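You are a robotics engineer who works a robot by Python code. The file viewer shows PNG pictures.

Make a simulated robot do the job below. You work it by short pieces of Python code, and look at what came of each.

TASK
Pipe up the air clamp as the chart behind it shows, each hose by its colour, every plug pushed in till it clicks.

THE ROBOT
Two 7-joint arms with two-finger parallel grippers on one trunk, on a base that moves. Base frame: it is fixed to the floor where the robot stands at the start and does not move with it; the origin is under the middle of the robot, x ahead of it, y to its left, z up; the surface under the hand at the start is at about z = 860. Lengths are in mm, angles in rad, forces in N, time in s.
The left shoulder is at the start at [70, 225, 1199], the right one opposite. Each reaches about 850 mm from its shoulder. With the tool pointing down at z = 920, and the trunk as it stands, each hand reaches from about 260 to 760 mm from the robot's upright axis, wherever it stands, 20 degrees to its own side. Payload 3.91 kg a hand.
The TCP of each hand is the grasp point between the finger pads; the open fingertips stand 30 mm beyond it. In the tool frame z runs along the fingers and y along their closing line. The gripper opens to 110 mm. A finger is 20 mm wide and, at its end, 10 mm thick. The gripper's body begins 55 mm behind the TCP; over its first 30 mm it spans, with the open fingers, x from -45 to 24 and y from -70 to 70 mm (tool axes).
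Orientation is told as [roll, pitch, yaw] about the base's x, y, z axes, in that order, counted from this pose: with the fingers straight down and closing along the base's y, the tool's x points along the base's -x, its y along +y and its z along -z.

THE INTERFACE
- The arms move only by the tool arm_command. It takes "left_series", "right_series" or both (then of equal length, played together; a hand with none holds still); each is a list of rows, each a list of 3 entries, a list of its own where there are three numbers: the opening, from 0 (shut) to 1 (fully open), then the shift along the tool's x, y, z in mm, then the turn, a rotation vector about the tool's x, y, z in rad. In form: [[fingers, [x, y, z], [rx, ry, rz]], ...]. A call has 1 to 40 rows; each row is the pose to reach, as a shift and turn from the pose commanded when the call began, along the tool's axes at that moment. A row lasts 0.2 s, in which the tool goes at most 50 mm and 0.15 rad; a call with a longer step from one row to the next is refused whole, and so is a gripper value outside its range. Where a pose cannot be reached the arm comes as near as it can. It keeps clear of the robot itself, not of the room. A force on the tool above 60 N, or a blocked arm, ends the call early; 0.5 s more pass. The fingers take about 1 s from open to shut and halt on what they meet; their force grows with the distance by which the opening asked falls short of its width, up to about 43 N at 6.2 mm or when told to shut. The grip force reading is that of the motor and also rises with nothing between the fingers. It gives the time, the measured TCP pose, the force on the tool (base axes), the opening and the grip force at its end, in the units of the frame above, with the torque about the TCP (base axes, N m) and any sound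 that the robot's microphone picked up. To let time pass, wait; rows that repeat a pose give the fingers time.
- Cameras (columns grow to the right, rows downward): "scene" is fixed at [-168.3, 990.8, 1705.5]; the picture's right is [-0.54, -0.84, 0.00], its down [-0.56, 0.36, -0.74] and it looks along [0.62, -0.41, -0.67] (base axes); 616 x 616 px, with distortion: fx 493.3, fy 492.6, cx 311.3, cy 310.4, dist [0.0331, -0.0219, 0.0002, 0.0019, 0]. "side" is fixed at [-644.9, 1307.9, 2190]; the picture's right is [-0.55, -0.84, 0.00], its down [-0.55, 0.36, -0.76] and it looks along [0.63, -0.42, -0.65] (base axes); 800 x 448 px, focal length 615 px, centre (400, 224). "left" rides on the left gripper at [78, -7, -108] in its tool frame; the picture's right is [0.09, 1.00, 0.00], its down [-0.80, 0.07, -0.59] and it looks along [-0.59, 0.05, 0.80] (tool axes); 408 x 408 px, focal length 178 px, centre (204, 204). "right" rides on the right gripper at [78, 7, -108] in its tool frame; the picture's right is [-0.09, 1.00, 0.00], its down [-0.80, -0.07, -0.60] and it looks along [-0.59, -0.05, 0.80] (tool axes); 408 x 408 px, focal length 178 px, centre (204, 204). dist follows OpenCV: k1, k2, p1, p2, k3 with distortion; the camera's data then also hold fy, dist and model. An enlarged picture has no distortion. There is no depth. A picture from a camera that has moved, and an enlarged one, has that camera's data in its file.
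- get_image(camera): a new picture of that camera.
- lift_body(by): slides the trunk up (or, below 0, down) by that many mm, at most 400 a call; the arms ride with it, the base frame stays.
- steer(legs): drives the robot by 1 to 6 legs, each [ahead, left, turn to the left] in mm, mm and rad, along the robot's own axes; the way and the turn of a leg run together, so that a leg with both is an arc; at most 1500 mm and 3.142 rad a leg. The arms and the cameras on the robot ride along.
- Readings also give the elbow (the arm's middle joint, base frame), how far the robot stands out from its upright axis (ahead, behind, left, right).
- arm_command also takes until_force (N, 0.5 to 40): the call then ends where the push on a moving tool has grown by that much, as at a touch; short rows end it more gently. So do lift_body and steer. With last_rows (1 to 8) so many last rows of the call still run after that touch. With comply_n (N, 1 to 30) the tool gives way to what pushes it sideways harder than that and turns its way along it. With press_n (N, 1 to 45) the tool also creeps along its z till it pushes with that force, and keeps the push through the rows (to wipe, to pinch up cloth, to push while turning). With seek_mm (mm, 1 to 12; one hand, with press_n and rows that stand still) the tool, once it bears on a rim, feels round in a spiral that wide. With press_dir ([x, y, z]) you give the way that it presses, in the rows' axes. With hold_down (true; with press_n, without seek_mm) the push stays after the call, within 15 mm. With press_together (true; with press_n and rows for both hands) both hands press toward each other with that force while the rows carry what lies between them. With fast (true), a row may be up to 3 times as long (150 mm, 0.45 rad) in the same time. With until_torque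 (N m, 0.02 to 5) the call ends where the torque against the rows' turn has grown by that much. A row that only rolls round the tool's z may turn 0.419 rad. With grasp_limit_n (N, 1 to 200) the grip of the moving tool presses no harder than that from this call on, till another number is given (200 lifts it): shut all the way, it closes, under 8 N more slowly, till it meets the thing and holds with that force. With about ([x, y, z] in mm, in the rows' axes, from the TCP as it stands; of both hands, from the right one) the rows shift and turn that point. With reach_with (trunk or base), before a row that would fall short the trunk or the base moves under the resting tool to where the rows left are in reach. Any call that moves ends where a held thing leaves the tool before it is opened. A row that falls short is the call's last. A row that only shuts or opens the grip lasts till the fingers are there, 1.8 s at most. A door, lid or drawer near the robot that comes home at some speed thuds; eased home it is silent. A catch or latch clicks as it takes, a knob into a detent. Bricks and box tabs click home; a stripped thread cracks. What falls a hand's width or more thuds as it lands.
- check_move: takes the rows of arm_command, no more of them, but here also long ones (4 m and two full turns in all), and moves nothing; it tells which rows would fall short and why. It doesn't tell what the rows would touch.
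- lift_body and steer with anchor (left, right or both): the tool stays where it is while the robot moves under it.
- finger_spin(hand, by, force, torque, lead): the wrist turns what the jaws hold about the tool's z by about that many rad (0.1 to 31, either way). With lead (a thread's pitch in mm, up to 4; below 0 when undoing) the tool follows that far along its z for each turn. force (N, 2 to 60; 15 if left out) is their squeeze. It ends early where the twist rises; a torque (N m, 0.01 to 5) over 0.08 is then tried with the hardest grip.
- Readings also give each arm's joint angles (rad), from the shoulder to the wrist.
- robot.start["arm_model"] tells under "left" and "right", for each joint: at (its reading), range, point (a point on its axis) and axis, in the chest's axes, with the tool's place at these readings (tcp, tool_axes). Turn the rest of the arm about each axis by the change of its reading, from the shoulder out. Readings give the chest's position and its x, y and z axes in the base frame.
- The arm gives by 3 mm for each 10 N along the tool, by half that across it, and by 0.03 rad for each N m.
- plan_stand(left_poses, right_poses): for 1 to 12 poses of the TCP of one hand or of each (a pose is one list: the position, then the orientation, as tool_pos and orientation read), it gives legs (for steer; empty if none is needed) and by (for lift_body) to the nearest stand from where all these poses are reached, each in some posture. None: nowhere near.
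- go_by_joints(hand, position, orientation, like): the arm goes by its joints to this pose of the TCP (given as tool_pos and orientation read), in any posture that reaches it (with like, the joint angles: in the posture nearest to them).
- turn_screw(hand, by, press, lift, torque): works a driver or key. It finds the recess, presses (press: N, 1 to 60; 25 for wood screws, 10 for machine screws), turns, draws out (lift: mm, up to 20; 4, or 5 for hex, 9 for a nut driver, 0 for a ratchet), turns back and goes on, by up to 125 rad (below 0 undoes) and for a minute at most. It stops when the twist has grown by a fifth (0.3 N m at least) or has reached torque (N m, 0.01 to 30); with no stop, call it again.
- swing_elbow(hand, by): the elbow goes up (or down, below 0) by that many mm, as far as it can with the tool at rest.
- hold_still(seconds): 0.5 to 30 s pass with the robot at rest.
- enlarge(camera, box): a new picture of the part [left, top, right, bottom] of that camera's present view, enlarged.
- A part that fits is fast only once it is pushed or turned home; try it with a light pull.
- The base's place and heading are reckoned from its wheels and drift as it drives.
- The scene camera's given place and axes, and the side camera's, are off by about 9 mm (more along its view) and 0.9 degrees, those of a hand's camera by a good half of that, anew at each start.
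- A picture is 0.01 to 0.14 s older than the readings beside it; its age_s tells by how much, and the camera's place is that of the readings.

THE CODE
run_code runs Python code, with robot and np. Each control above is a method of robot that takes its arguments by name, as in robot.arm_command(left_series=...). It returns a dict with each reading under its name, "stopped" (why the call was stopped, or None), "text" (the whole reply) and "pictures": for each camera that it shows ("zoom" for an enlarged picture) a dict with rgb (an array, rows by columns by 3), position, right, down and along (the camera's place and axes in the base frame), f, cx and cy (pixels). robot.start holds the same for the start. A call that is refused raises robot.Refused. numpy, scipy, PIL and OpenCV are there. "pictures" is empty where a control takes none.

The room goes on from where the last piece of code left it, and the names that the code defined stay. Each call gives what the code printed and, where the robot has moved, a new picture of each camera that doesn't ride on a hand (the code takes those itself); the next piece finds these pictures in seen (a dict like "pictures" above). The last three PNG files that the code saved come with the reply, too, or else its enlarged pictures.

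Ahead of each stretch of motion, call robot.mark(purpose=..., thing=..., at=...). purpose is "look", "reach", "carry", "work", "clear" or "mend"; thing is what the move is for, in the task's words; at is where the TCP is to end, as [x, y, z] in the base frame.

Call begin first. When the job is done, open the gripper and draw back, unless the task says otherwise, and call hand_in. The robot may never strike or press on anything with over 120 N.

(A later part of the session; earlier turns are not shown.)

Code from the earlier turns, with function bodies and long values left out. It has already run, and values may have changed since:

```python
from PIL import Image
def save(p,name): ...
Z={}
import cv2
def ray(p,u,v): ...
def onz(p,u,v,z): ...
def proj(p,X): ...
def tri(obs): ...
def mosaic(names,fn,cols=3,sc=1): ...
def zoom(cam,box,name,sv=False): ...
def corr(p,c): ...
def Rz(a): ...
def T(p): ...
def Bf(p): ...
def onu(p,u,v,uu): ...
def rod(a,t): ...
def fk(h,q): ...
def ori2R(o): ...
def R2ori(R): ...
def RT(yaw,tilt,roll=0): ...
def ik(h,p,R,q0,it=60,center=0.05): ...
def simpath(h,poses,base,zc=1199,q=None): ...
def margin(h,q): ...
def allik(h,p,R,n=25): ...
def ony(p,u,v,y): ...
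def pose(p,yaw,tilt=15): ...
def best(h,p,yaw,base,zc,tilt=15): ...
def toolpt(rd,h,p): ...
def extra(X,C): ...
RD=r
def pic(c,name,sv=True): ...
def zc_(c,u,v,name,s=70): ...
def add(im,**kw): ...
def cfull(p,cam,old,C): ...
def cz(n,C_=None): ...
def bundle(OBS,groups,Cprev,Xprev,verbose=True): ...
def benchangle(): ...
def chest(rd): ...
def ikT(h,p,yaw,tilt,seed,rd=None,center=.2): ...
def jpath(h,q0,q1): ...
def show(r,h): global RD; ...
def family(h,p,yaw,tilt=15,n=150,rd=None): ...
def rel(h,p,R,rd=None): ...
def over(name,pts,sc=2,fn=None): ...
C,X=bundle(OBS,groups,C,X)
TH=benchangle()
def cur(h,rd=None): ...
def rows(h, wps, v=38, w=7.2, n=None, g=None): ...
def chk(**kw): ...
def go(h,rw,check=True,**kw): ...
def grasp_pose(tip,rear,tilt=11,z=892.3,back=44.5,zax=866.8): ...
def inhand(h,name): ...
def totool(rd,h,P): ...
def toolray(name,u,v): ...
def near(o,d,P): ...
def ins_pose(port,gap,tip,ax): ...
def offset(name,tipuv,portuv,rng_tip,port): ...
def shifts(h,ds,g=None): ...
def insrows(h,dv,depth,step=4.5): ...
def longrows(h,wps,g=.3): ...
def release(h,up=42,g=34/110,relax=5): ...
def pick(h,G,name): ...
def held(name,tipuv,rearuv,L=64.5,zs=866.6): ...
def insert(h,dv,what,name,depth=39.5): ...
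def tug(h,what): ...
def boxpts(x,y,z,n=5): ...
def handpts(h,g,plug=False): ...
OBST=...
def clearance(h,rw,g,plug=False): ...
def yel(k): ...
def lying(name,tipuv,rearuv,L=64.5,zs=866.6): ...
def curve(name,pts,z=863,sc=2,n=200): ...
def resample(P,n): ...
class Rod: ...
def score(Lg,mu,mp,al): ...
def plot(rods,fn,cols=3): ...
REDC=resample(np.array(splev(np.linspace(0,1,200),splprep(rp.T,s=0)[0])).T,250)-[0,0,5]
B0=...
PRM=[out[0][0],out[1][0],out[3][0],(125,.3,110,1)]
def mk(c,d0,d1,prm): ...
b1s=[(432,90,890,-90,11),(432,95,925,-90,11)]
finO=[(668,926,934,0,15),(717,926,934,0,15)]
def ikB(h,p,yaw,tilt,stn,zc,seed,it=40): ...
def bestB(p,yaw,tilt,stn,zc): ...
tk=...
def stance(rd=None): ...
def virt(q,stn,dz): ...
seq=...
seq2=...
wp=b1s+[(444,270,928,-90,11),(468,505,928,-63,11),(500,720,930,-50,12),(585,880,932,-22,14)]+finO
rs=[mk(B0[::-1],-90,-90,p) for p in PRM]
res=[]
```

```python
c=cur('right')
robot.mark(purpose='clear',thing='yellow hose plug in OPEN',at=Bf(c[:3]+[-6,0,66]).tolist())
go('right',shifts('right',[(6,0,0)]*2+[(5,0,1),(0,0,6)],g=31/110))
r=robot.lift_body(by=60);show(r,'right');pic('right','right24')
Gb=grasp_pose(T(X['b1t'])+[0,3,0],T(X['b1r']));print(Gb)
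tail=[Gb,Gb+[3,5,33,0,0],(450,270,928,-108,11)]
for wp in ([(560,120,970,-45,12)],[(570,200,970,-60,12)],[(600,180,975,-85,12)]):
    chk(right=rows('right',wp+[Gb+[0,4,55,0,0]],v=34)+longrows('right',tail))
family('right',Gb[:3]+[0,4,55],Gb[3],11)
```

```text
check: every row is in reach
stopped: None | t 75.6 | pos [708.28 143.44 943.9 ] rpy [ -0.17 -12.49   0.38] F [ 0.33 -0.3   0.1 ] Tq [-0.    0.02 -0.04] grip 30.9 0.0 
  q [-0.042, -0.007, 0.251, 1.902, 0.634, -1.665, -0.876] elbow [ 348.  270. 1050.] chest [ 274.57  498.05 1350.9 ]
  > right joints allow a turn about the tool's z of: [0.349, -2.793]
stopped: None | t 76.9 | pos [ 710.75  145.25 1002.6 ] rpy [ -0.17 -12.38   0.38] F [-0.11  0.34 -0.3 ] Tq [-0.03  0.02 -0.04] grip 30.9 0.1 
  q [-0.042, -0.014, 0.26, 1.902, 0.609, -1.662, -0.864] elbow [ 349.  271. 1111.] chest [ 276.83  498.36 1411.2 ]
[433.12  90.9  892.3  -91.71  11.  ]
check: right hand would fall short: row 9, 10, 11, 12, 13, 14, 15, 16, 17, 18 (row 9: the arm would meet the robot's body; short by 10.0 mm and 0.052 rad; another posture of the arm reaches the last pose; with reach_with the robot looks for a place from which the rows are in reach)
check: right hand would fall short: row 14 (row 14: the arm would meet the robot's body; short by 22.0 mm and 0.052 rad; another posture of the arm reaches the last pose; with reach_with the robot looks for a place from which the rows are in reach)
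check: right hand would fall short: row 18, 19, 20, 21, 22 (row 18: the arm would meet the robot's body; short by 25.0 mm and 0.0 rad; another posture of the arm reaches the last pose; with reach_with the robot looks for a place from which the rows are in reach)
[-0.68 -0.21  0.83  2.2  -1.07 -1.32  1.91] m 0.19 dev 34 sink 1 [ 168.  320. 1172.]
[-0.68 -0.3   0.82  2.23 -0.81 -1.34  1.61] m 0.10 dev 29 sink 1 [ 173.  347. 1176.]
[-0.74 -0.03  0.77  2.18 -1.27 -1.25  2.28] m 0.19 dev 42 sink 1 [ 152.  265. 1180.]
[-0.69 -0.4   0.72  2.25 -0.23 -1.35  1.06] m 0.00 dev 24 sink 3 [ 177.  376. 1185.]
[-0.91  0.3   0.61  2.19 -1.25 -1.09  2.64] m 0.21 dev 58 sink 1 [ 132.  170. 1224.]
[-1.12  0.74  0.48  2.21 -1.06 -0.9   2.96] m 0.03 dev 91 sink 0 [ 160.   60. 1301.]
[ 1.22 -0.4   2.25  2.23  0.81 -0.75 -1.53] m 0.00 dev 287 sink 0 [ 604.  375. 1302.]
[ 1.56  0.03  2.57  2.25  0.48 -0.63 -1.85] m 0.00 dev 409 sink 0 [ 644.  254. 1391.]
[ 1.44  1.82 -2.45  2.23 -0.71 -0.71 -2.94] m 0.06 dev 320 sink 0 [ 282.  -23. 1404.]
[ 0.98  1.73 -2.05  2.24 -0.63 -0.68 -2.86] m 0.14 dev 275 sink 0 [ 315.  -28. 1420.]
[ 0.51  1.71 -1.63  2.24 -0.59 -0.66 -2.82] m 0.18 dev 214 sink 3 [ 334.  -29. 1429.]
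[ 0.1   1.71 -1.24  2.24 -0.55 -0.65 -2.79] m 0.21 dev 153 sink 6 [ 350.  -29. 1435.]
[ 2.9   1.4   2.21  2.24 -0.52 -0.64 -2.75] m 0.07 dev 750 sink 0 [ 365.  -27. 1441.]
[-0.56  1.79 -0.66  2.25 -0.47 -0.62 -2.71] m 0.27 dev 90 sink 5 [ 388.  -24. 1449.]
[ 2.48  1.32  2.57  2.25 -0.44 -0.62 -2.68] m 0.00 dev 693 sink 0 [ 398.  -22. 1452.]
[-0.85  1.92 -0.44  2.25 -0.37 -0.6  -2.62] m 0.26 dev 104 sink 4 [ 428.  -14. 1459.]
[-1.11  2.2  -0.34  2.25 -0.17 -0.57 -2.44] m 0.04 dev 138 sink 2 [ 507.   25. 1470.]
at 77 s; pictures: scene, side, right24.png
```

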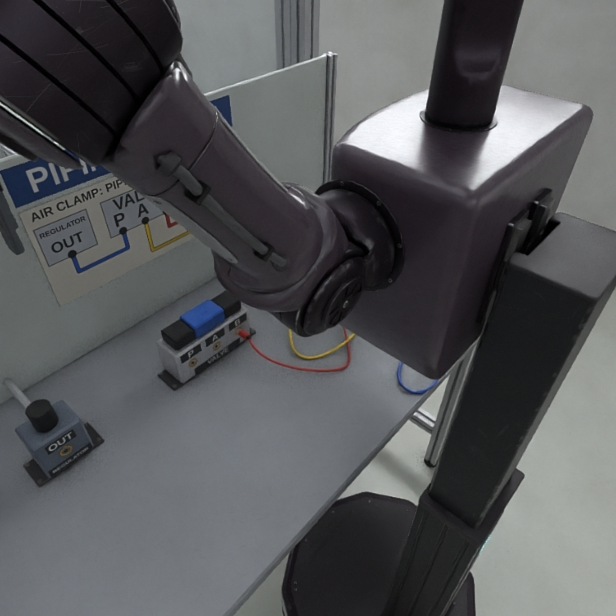

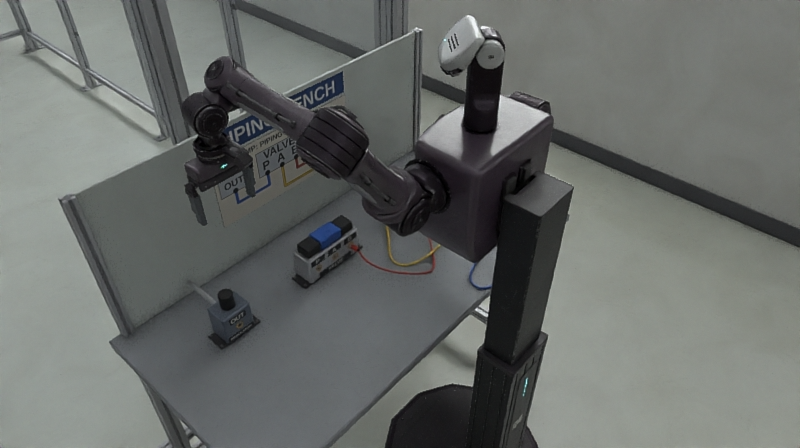

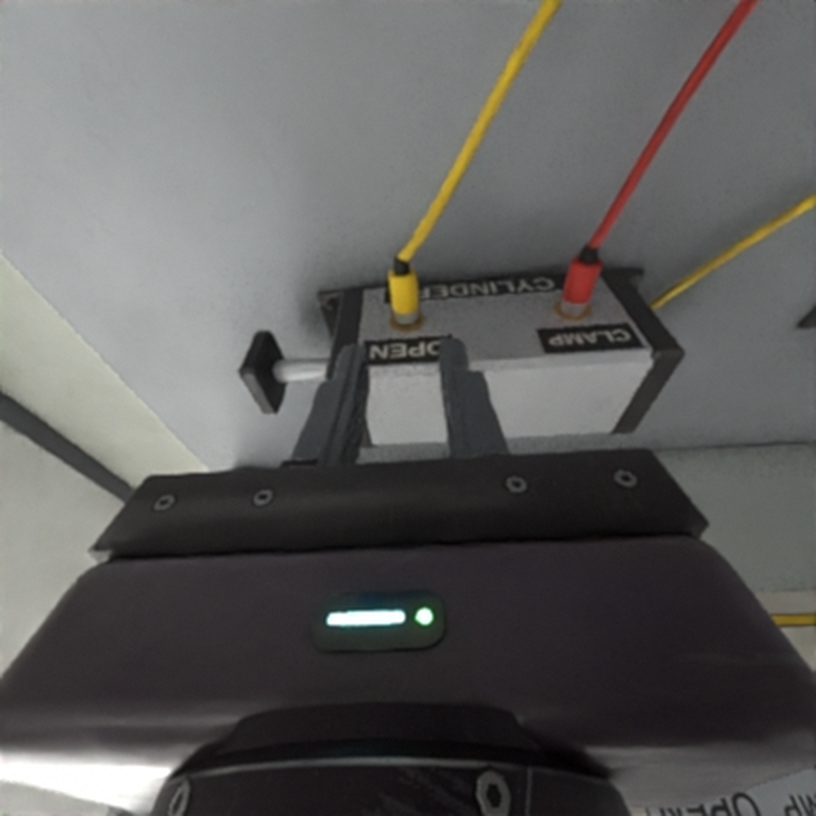

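```python
stn=(212,630,27)
def ride(q,stn):
    s_=stance();da=stn[2]-s_[2];p=Rz(np.radians(da))@np.array([q[0]-s_[0],q[1]-s_[1],q[2]])+[stn[0],stn[1],0];return (*p,q[3]+da,q[4])
mid=(455,270,928,-112,11);after=[(540,700,930,-75,12),(620,870,932,-35,14)]
print(ride(mid,stn))
tail=[Gb,Gb+[3,5,33,0,0],mid]+[virt(q,stn,0) for q in after+seq[7:]]
for wp in ([(570,215,965,-62,12)],[(560,230,965,-65,12)],[(570,190,960,-70,12)],[(540,220,960,-75,12)]):
    chk(right=rows('right',wp+[Gb+[0,4,48,0,0]],v=34)+longrows('right',tail))
wp=b1s+[mid,ride(mid,stn)]+after+finO
rs=[mk(B0[::-1],-90,-90,p) for p in PRM];res=[]
for i in range(1,len(wp)-1):
    for r_ in rs: r_.run(wp[i-(i==1):i+2],6)
    res.append((str(np.round(wp[i+1])),[REDC]+[r_.x.copy() for r_ in rs]))
print([r_.end().round().tolist() for r_ in rs]);plot(res,'a.png')
```

```text
(np.float64(477.5436087975984), np.float64(508.692264437794), np.float64(928.0), np.float64(-85.26231417004365), 11)
check: right hand would fall short: row 14 (row 14: the arm would meet the robot's body; short by 28.0 mm and 0.052 rad; another posture of the arm reaches the last pose; with reach_with the robot looks for a place from which the rows are in reach)
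check: right hand would fall short: row 15 (row 15: the arm would meet the robot's body; short by 27.0 mm and 0.052 rad; another posture of the arm reaches the last pose; with reach_with the robot looks for a place from which the rows are in reach)
check: right hand would fall short: row 15 (row 15: the arm would meet the robot's body; short by 21.0 mm and 0.035 rad; another posture of the arm reaches the last pose; with reach_with the robot looks for a place from which the rows are in reach)
check: right hand would fall short: row 15 (row 15: the arm would meet the robot's body; short by 21.0 mm and 0.017 rad; another posture of the arm reaches the last pose; with reach_with the robot looks for a place from which the rows are in reach)
[[443.0, 642.0, 863.0, -83.0], [449.0, 609.0, 863.0, -83.0], [451.0, 615.0, 863.0, -84.0], [482.0, 637.0, 863.0, -77.0]]
at 77 s; pictures: scene, side, a.png
```

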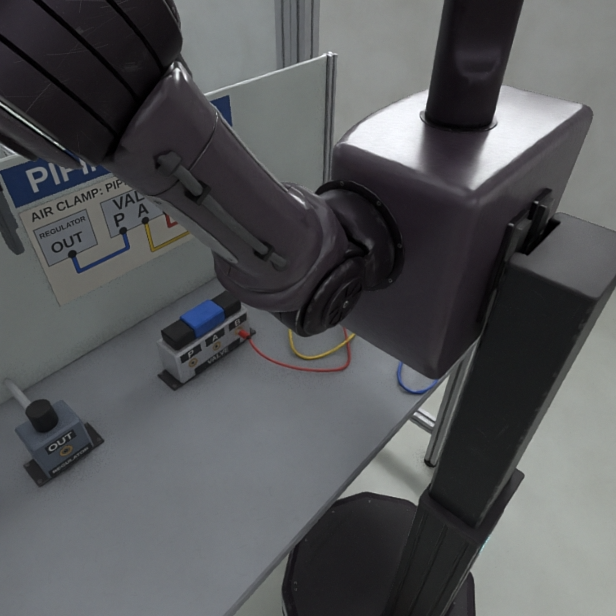

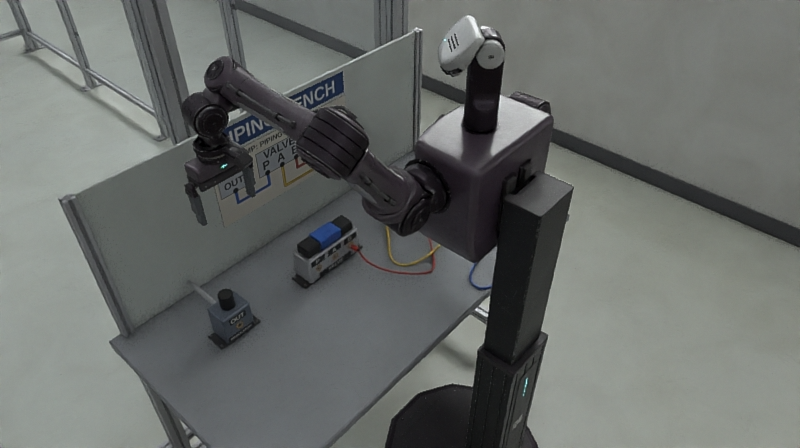

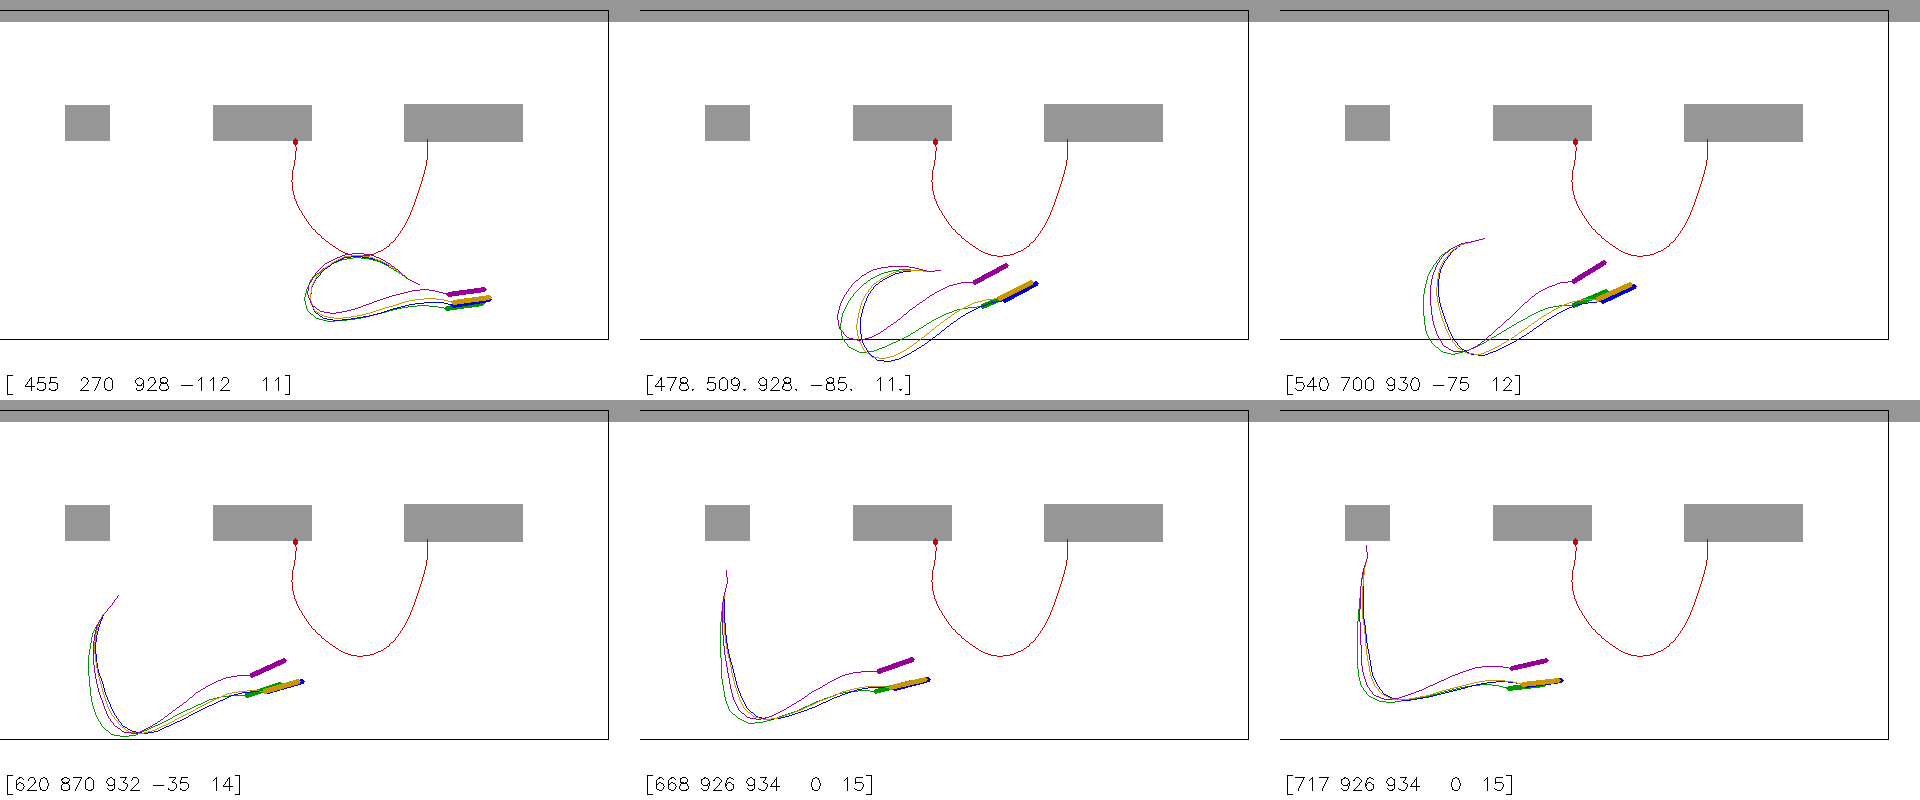

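```python
q1=ikT('right',Gb[:3]+[0,4,55],Gb[3],11,[-0.72,-0.08,0.79,2.18,-1.23,-1.27,2.2],center=0)[0];print(q1)
P_=pose(Gb[:3]+[0,4,55],Gb[3],11)
robot.mark(purpose='reach',thing='blue hose plug',at=P_[:3])
r=robot.go_by_joints(hand='right',position=P_[:3],orientation=P_[3:],like=q1.tolist())
show(r,'right');pic('right','right25')
zc_('right',*proj(cz('right25'),(X['b1t']+X['b1r']+X['b2t']+X['b2r'])/4),'R25',84);over('R25',[X[k] for k in ['b1t','b2t','b1r','b2r']],2,'a.png')
chk(right=longrows('right',tail))
```

```text
[-0.72 -0.08  0.79  2.19 -1.24 -1.27  2.19]
stopped: None | t 80.7 | pos [433.01  92.78 947.7 ] rpy [ -0.17 -11.17 -91.41] F [-0.45  0.64  0.2 ] Tq [0.02 0.01 0.03] grip 30.9 0.1 
  q [-0.688, -0.131, 0.831, 2.189, -1.234, -1.29, 2.114] elbow [ 164.  297. 1171.] chest [ 273.01  496.92 1410.6 ]
check: every row is in reach
at 81 s; pictures: scene, side, right25.png, a.png
```

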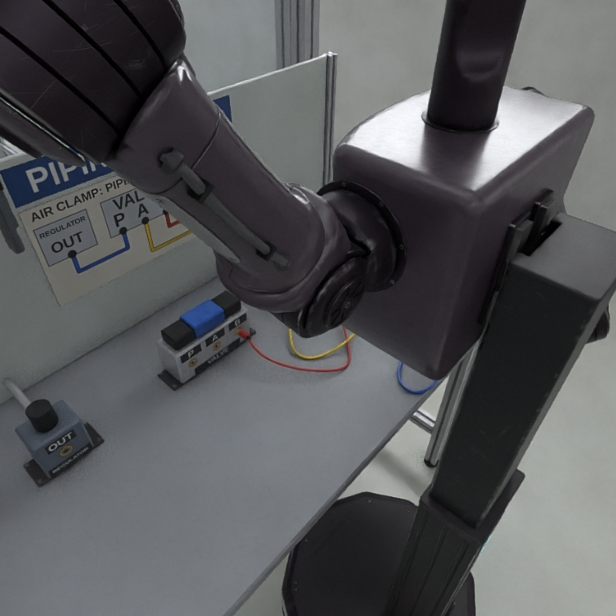

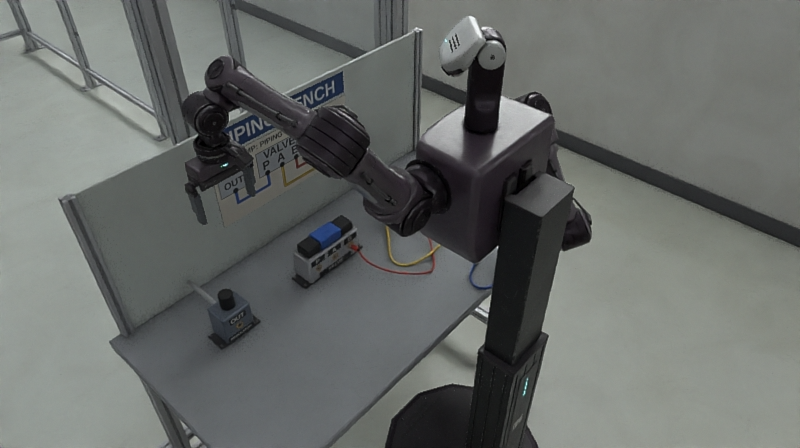

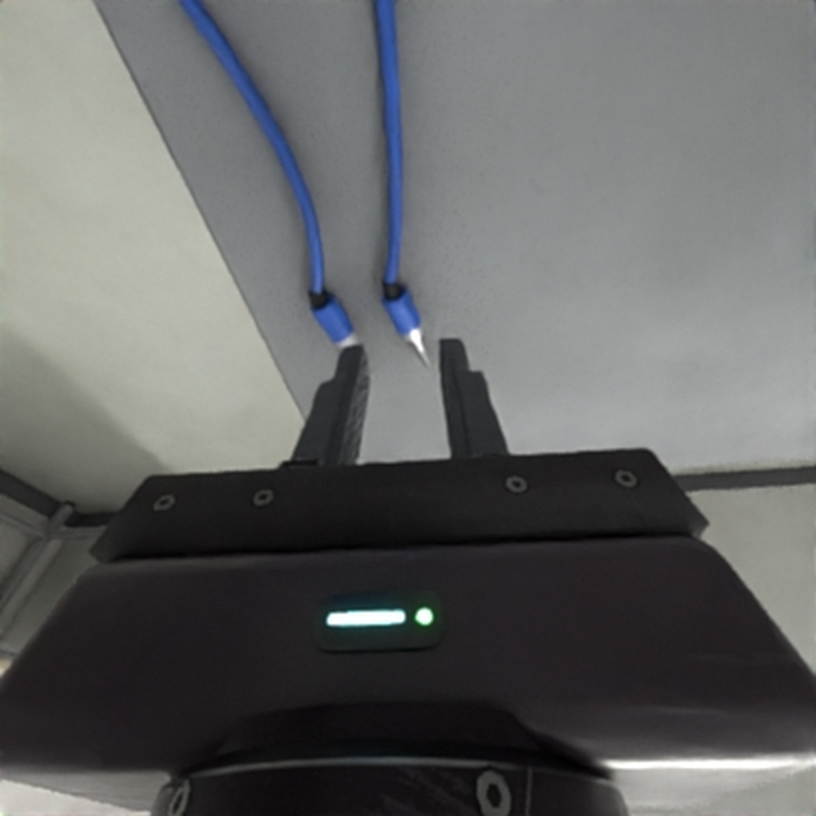

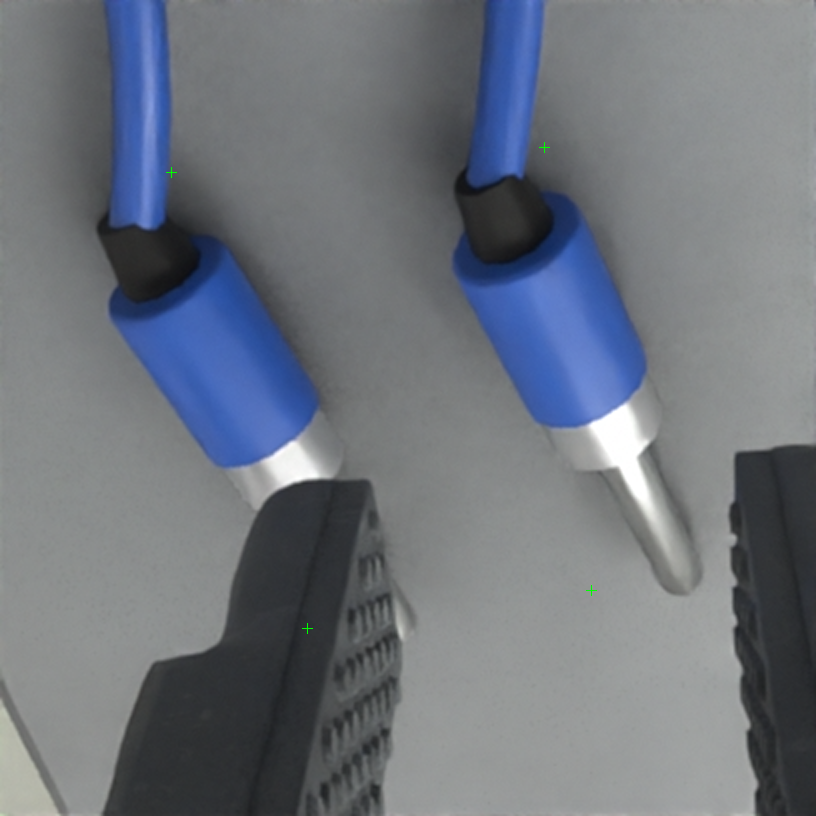

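```python
tp,rr=lying('R25',(681/2,573/2),(492/2,176/2))
G=grasp_pose(tp,rr,z=892.2,tilt=11);print(G)
robot.mark(purpose='reach',thing='blue hose plug',at=Bf(G[:3]).tolist())
rw=rows('right',[G+[0,1,20,0,0],G],v=16,w=6)
go('right',rw+[[0.0]+rw[-1][1:]]);inhand('right','R26');over('R26',[Bf(tp),Bf(rr)],2,'a.png');pass
```

```text
lying [443.87  38.74 862.88] [427.44 100.88 868.27]
[431.24  86.53 892.2  -75.19  11.  ]
check: every row is in reach
stopped: None | t 83.0 | pos [431.08  89.16 892.3 ] rpy [  0.   -11.23 -75.65] F [-0.79  0.53  0.1 ] Tq [-0.01 -0.01 -0.01] grip 14.0 42.4 
  q [-0.944, 0.183, 0.51, 2.056, -0.668, -1.018, 1.772] elbow [ 115.  206. 1226.] chest [ 272.91  496.53 1410.4 ]
  > right joints allow a turn about the tool's z of: [0.873, -5.411]
at 83 s; pictures: scene, side, a.png
```

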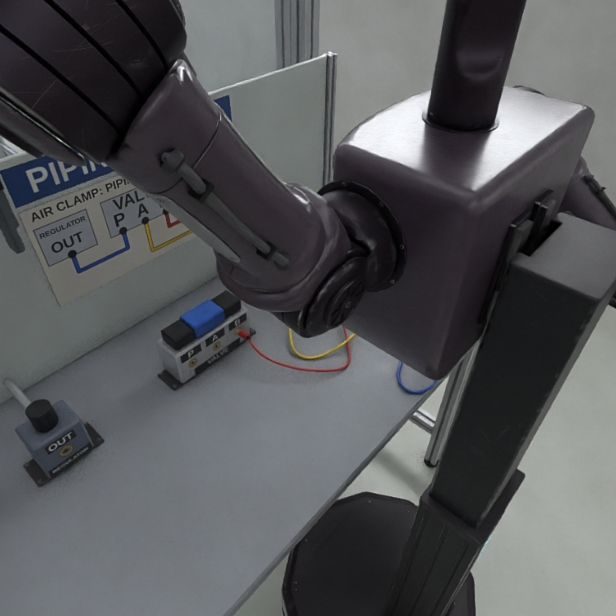

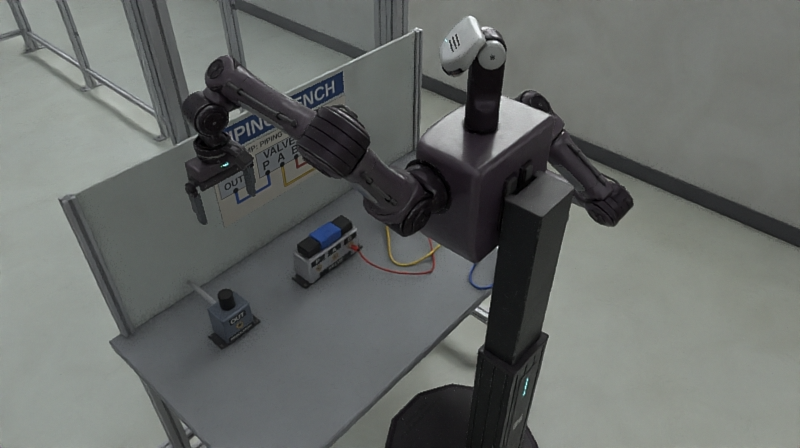

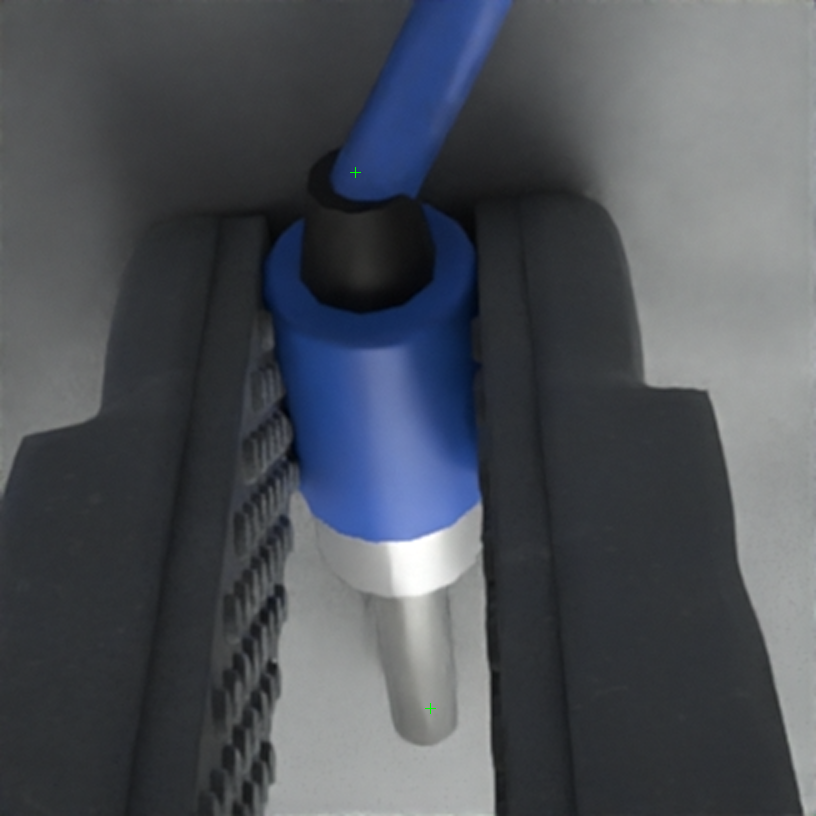

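```python
tip,ax,rng_tip=held('R26',(425/2,715/2),(365/2,180/2))
cab=[T(onz(cz('left1'),u/2,v/2,0)) for u,v in [(583,155),(548,275)]];print('cabinet foot',cab);assert min(c[1] for c in cab)>1450
c0=cur('right');mid=(455,270,928,-108,11)
robot.mark(purpose='carry',thing='blue hose plug to OUT',at=Bf(ins_pose(T(X['OUT']),20,tip,ax)[:3]).tolist())
go('right',rows('right',[c0[:5]+[3,12,30,-4,0],mid],v=28))
def drive(stn):
    x0,y0,h0=RD['robot x, y, heading'];tg=Bf([stn[0],stn[1],0]);dth=TH+np.radians(stn[2])-h0
    dd=Rz(-(h0+dth/2))@(tg-[x0,y0,0])/np.sinc(dth/2/np.pi);print(dd,dth)
    return robot.steer(legs=[[float(dd[0]),float(dd[1]),float(dth)]])
r=drive((215,630,27));show(r,'right');print(stance())
pic('right','right27');pic('left','left27');pass
```

```text
ranges [192.27 143.94] tip [-46.13  -0.66  38.96] rear [15.94 -0.05 21.42] world [443.53  37.81 863.07] [428.2  100.25 868.19]
tilt 15.781893863793378
cabinet foot [array([ 536.7 , 1530.55,    0.  ]), array([ 931.97, 1544.34,    0.  ])]
check: every row is in reach
stopped: None | t 85.2 | pos [455.45 268.18 928.9 ] rpy [  -0.17  -10.54 -107.85] F [-0.55  0.25 -0.5 ] Tq [-0.06  0.01 -0.01] grip 14.0 43.7 
  q [-0.834, 0.457, -0.197, 2.267, -0.169, -1.482, 2.519] elbow [ 157.  145. 1214.] chest [ 273.15  497.4  1410.6 ]
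  > right joints allow a turn about the tool's z of: [1.571, -6.283]
[-24.88 143.3    0.  ] 0.4666606520965708
stopped: None | t 87.5 | pos [481.56 511.43 929.7 ] rpy [  0.   -10.54 -80.35] F [-0.11  0.34 -0.6 ] Tq [-0.02 -0.    0.04] grip 14.0 42.7 
  q [-0.836, 0.454, -0.194, 2.271, -0.171, -1.482, 2.515] elbow [ 273.  260. 1216.] chest [ 214.63  630.49 1410.5 ]
[214.26 625.72  27.54]
at 88 s; pictures: scene, side, right27.png, left27.png
```

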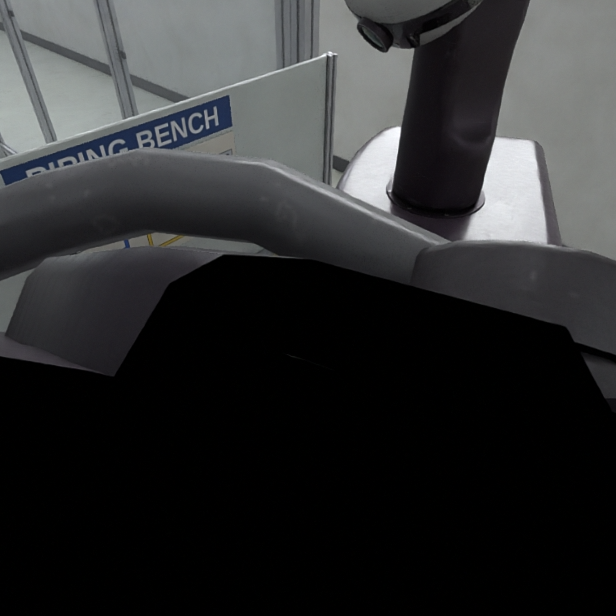

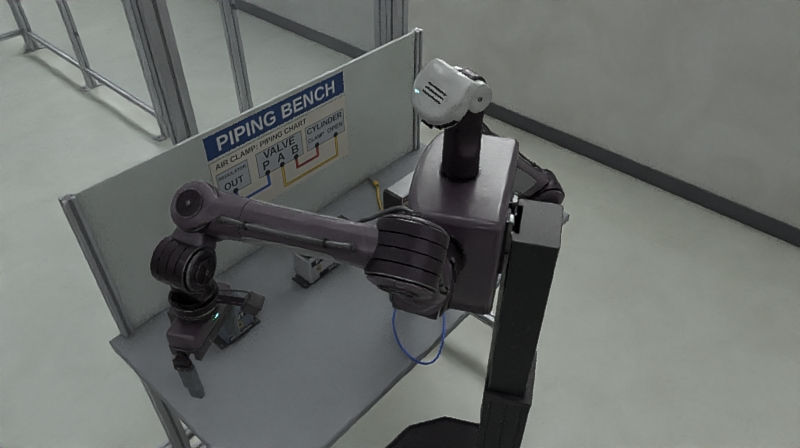

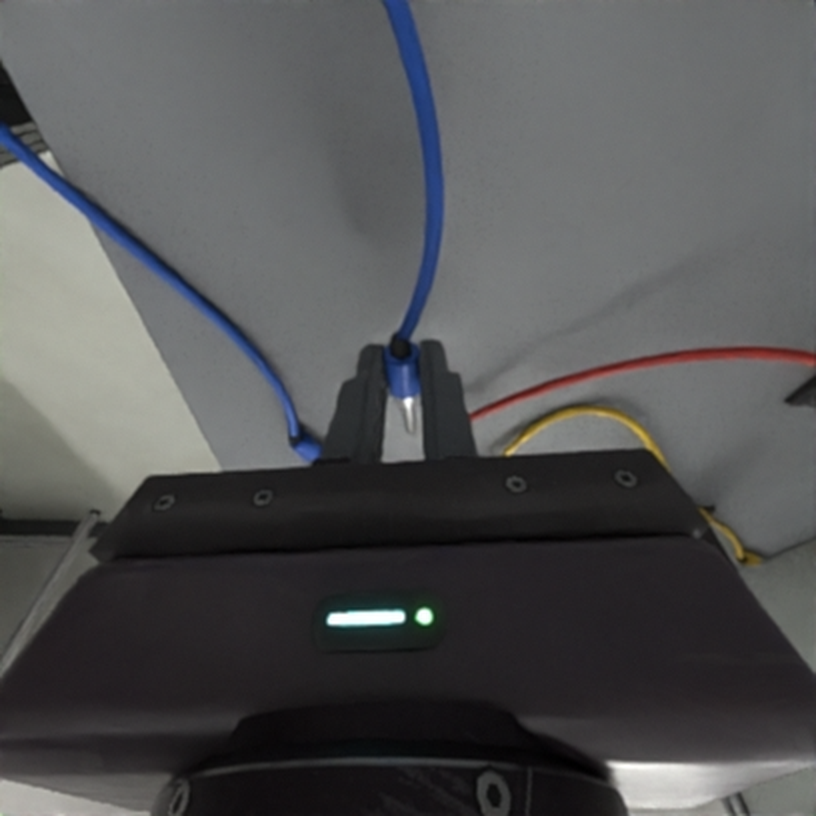

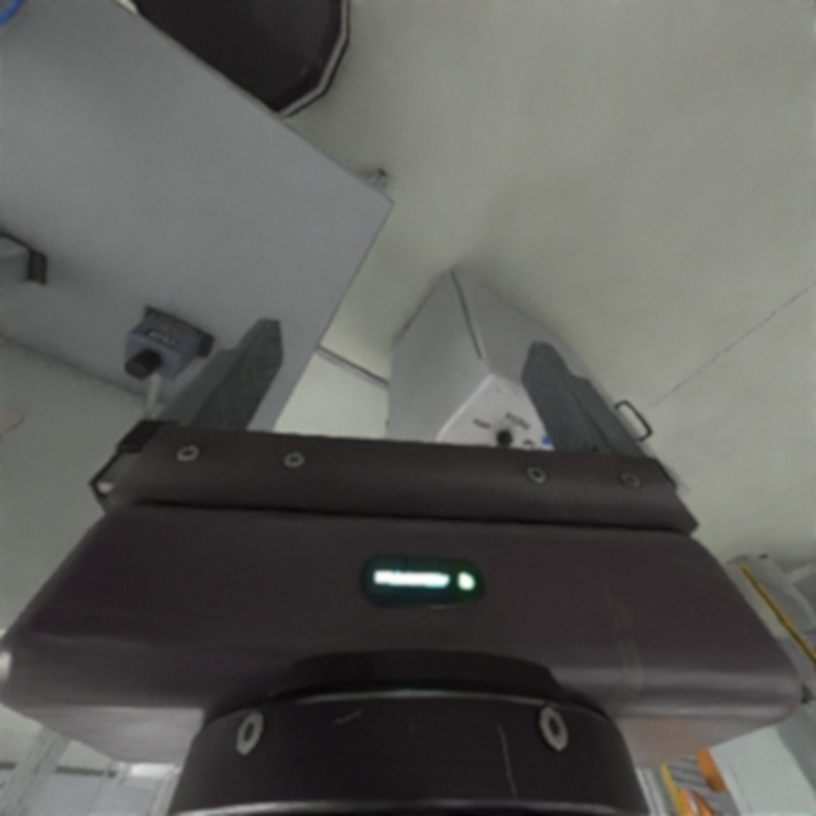

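```python
zc_('left',85,172,'L28a');zc_('left',35,130,'L28b');zc_('right',373,195,'R28')
pts=[X[k] for k in X if k[0] not in 'rby']
Image.fromarray(np.hstack([over('L28a',pts),over('L28b',pts)])).save('a.png');over('R28',pts,2,'b.png');pass
```

```text
at 88 s; pictures: a.png, b.png
```

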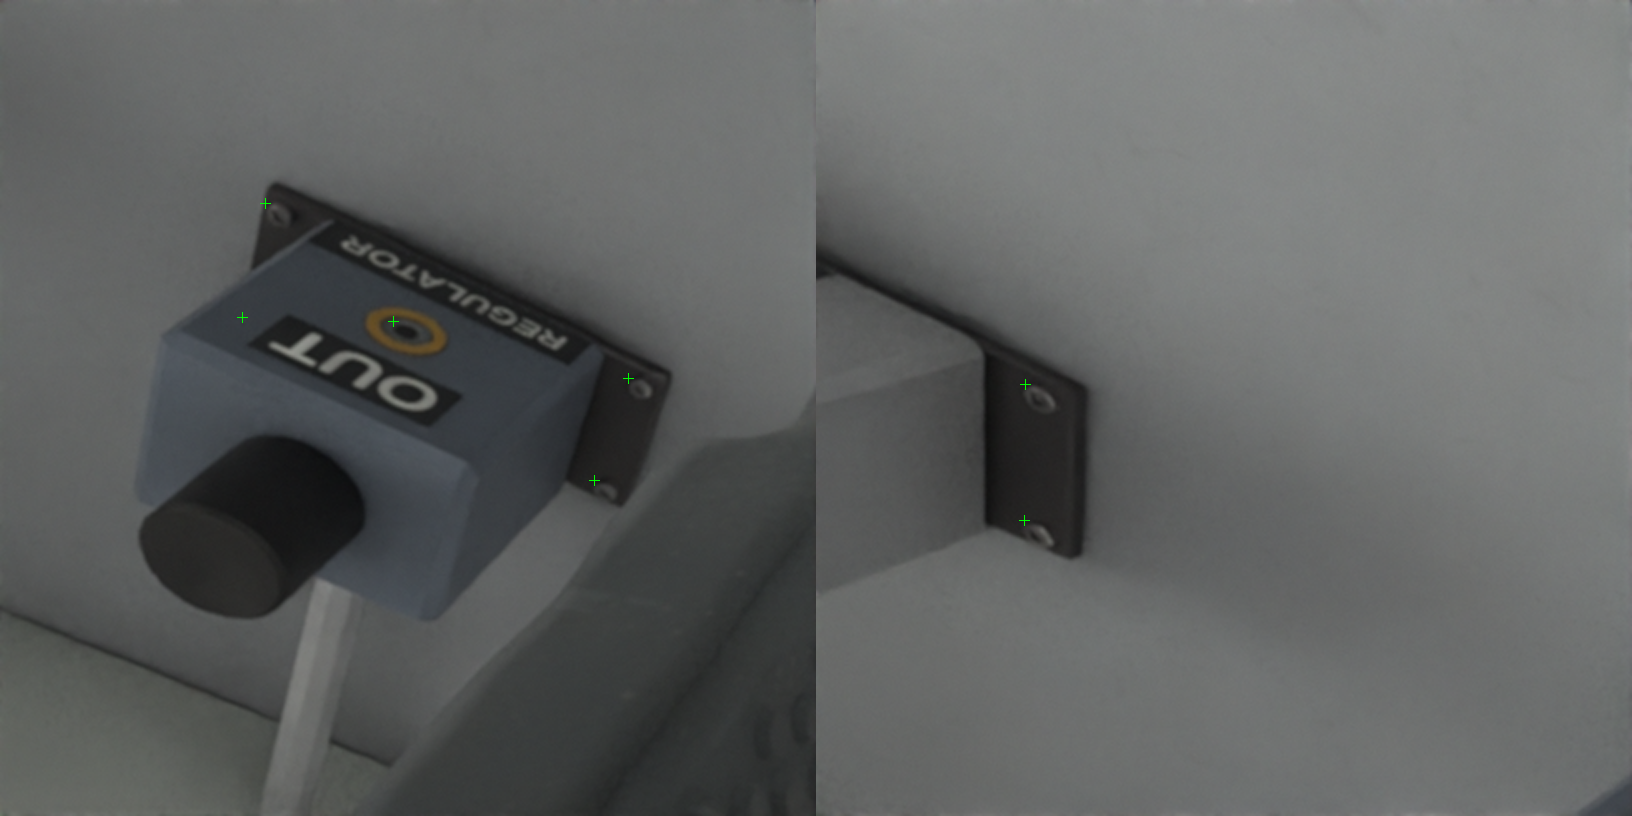

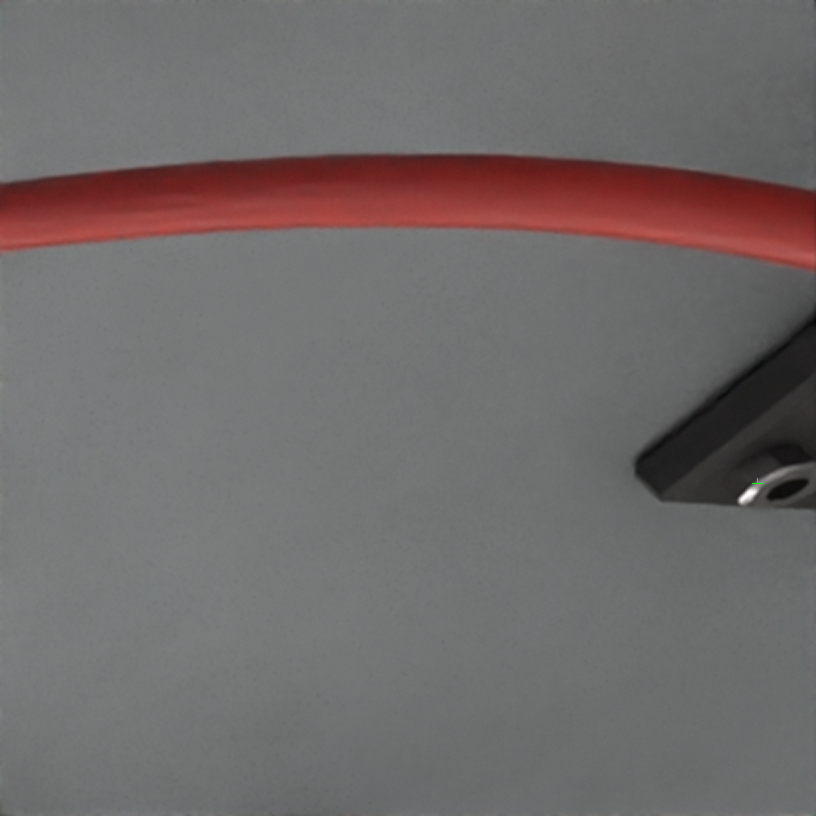

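```python
ob=[('L28a','gfr',279,214),('L28a','gfl',641,388),('L28a','grl',605,492),('L28a','OUT',406,331),('L28b','vfl',1040-816,399),('L28b','vrl',1040-816,536),('R28','vfr',786,487)]
ds=np.array([T(onz(cz(im),u/2,v/2,X[n][2]+(.8 if n!='OUT' else 0))-X[n]) for im,n,u,v in ob]);print(ds)
X_old={k:v.copy() for k,v in X.items()}
dsh=np.r_[(ds[:6,:2].mean(0)*2+ds[6,:2])/3,0];print(dsh)
def shiftmap(d):
    for k in X: X[k]=X[k]+Bf(d)
    for k in OBST: OBST[k]=tuple((a+x,b+x) for (a,b),x in zip(OBST[k],d))
    C['D']=C['D']+np.r_[0,0,0,Bf(d)]
shiftmap(dsh)
Pre=ins_pose(T(X['OUT']),22,tip,ax);print(Pre)
rw=rows('right',[(555,700,930,-78,12),(628,865,932,-38,14),Pre],v=30)
assert clearance('right',rw,14,True)>10
print(chk(right=rw+longrows('right',[Pre+[62,0,0,0,0]],0)));clearance('right',longrows('right',[Pre+[52,0,0,0,0]],0),14)
go('right',rw)
zc_('right',204,205,'R29');pic('right','right29');over('R29',[X['OUT']],2,'a.png');pass
```

```text
[[1.21 4.73 0.8 ]
 [1.01 4.93 0.8 ]
 [2.03 4.76 0.8 ]
 [1.48 4.28 0.  ]
 [2.13 4.43 0.8 ]
 [2.49 4.76 0.8 ]
 [2.55 0.41 0.8 ]]
[2.   3.23 0.  ]
[664.31 928.75 933.63  -0.    15.78]
clear {'reg': (22, 20), 'knob': (33, 20)}
check: every row is in reach
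True
clear {'reg': (7, 0), 'knob': (7, 0)}
check: every row is in reach
stopped: None | t 92.2 | pos [663.53 926.6  933.8 ] rpy [  0.29 -15.76   0.26] F [-0.01  0.73  0.  ] Tq [-0.02 -0.03  0.01] grip 14.0 43.0 
  q [0.632, -0.11, -0.834, 0.967, -0.628, -1.354, 1.887] elbow [ 525.  592. 1179.] chest [ 217.82  633.04 1410.7 ]
  > right joints allow a turn about the tool's z of: [1.571, -6.109]
at 92 s; pictures: scene, side, right29.png, a.png
```

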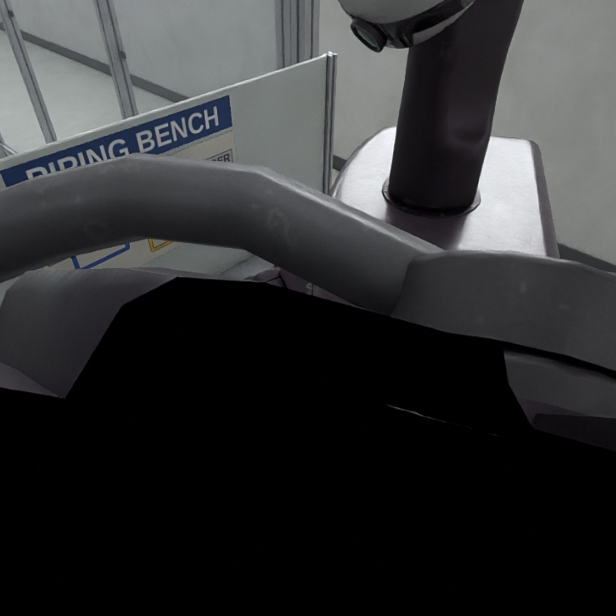

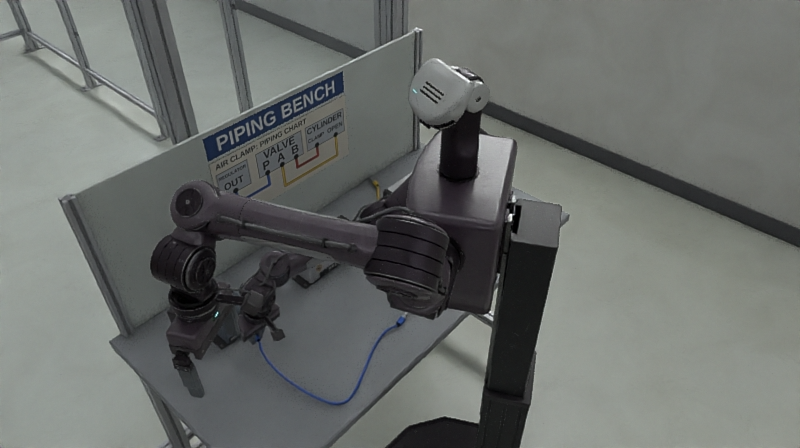

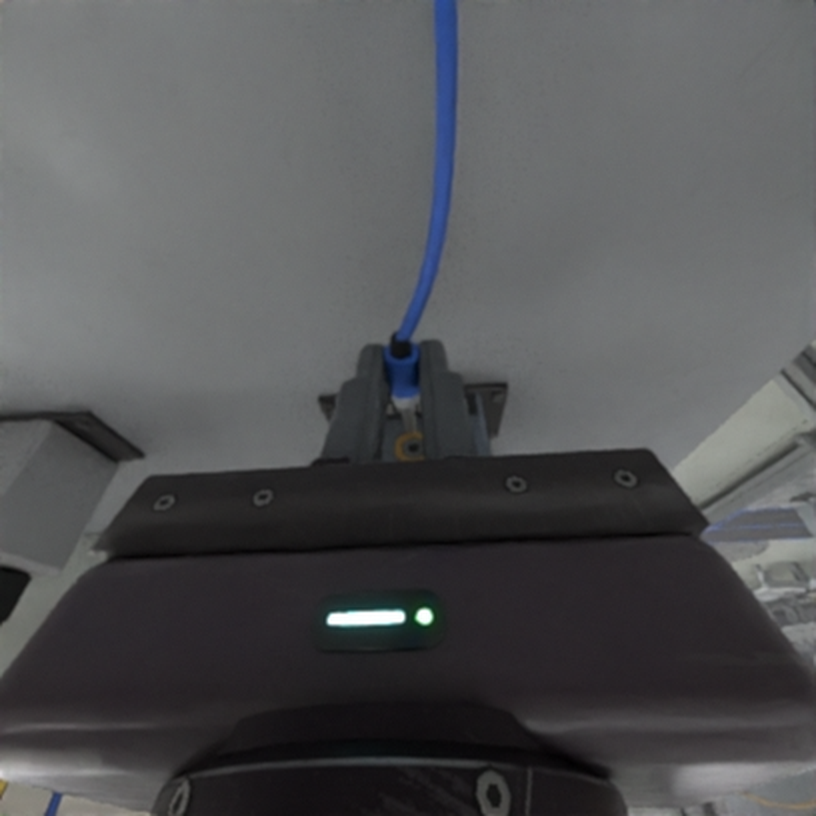

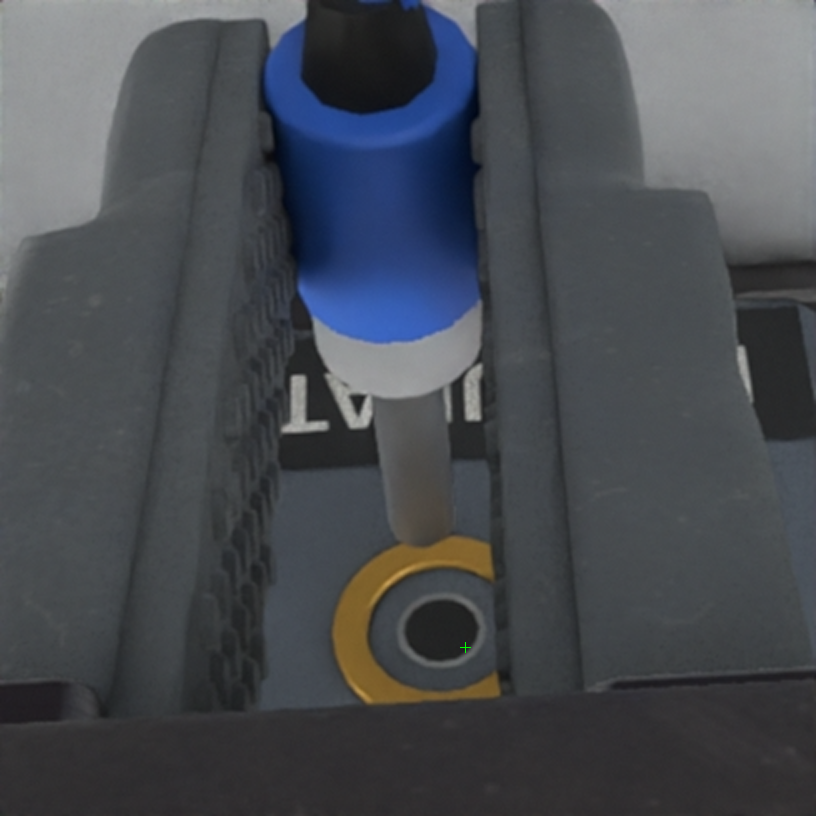

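```python
zc_('right',50,218,'R29b');zc_('right',245,200,'R29c')
pts=[X[k] for k in X if k[0] not in 'rby']
Image.fromarray(np.hstack([over('R29b',pts),over('R29c',pts)])).save('a.png')
print(T(onz(cz('R29'),221,315,908.9)))
def ringsize(n):
    im=cv2.resize(Z[n]['rgb'],None,fx=2,fy=2,interpolation=cv2.INTER_CUBIC).astype(float);m=((im[...,0]-im[...,2])>0.5*np.percentile((im[...,0]-im[...,2])[560:690,300:380],90)).astype('uint8');m[:500]=0
    c=max(cv2.findContours(m,cv2.RETR_EXTERNAL,cv2.CHAIN_APPROX_NONE)[0],key=len);h=cv2.convexHull(c)[:,0];return h[:,0].min(),h[:,1].min()
for n,pt,uv in [('R5b','CLAMP',(414,614)),('R14','B',(440,618)),('R22','OPEN',(440,633)),('R29','OUT',(442,630))]: print(n,np.array(uv)-ringsize(n),np.linalg.norm(onz(cz(n),uv[0]/2,uv[1]/2,908.9)-cz(n)['position']))
```

```text
[737.34 926.65 908.9 ]
R5b [109  93] 206.48877305408502
R14 [109  94] 206.98376077165528
R22 [108  90] 206.907780645189
R29 [109  93] 207.2514893752941
at 92 s; pictures: a.png
```

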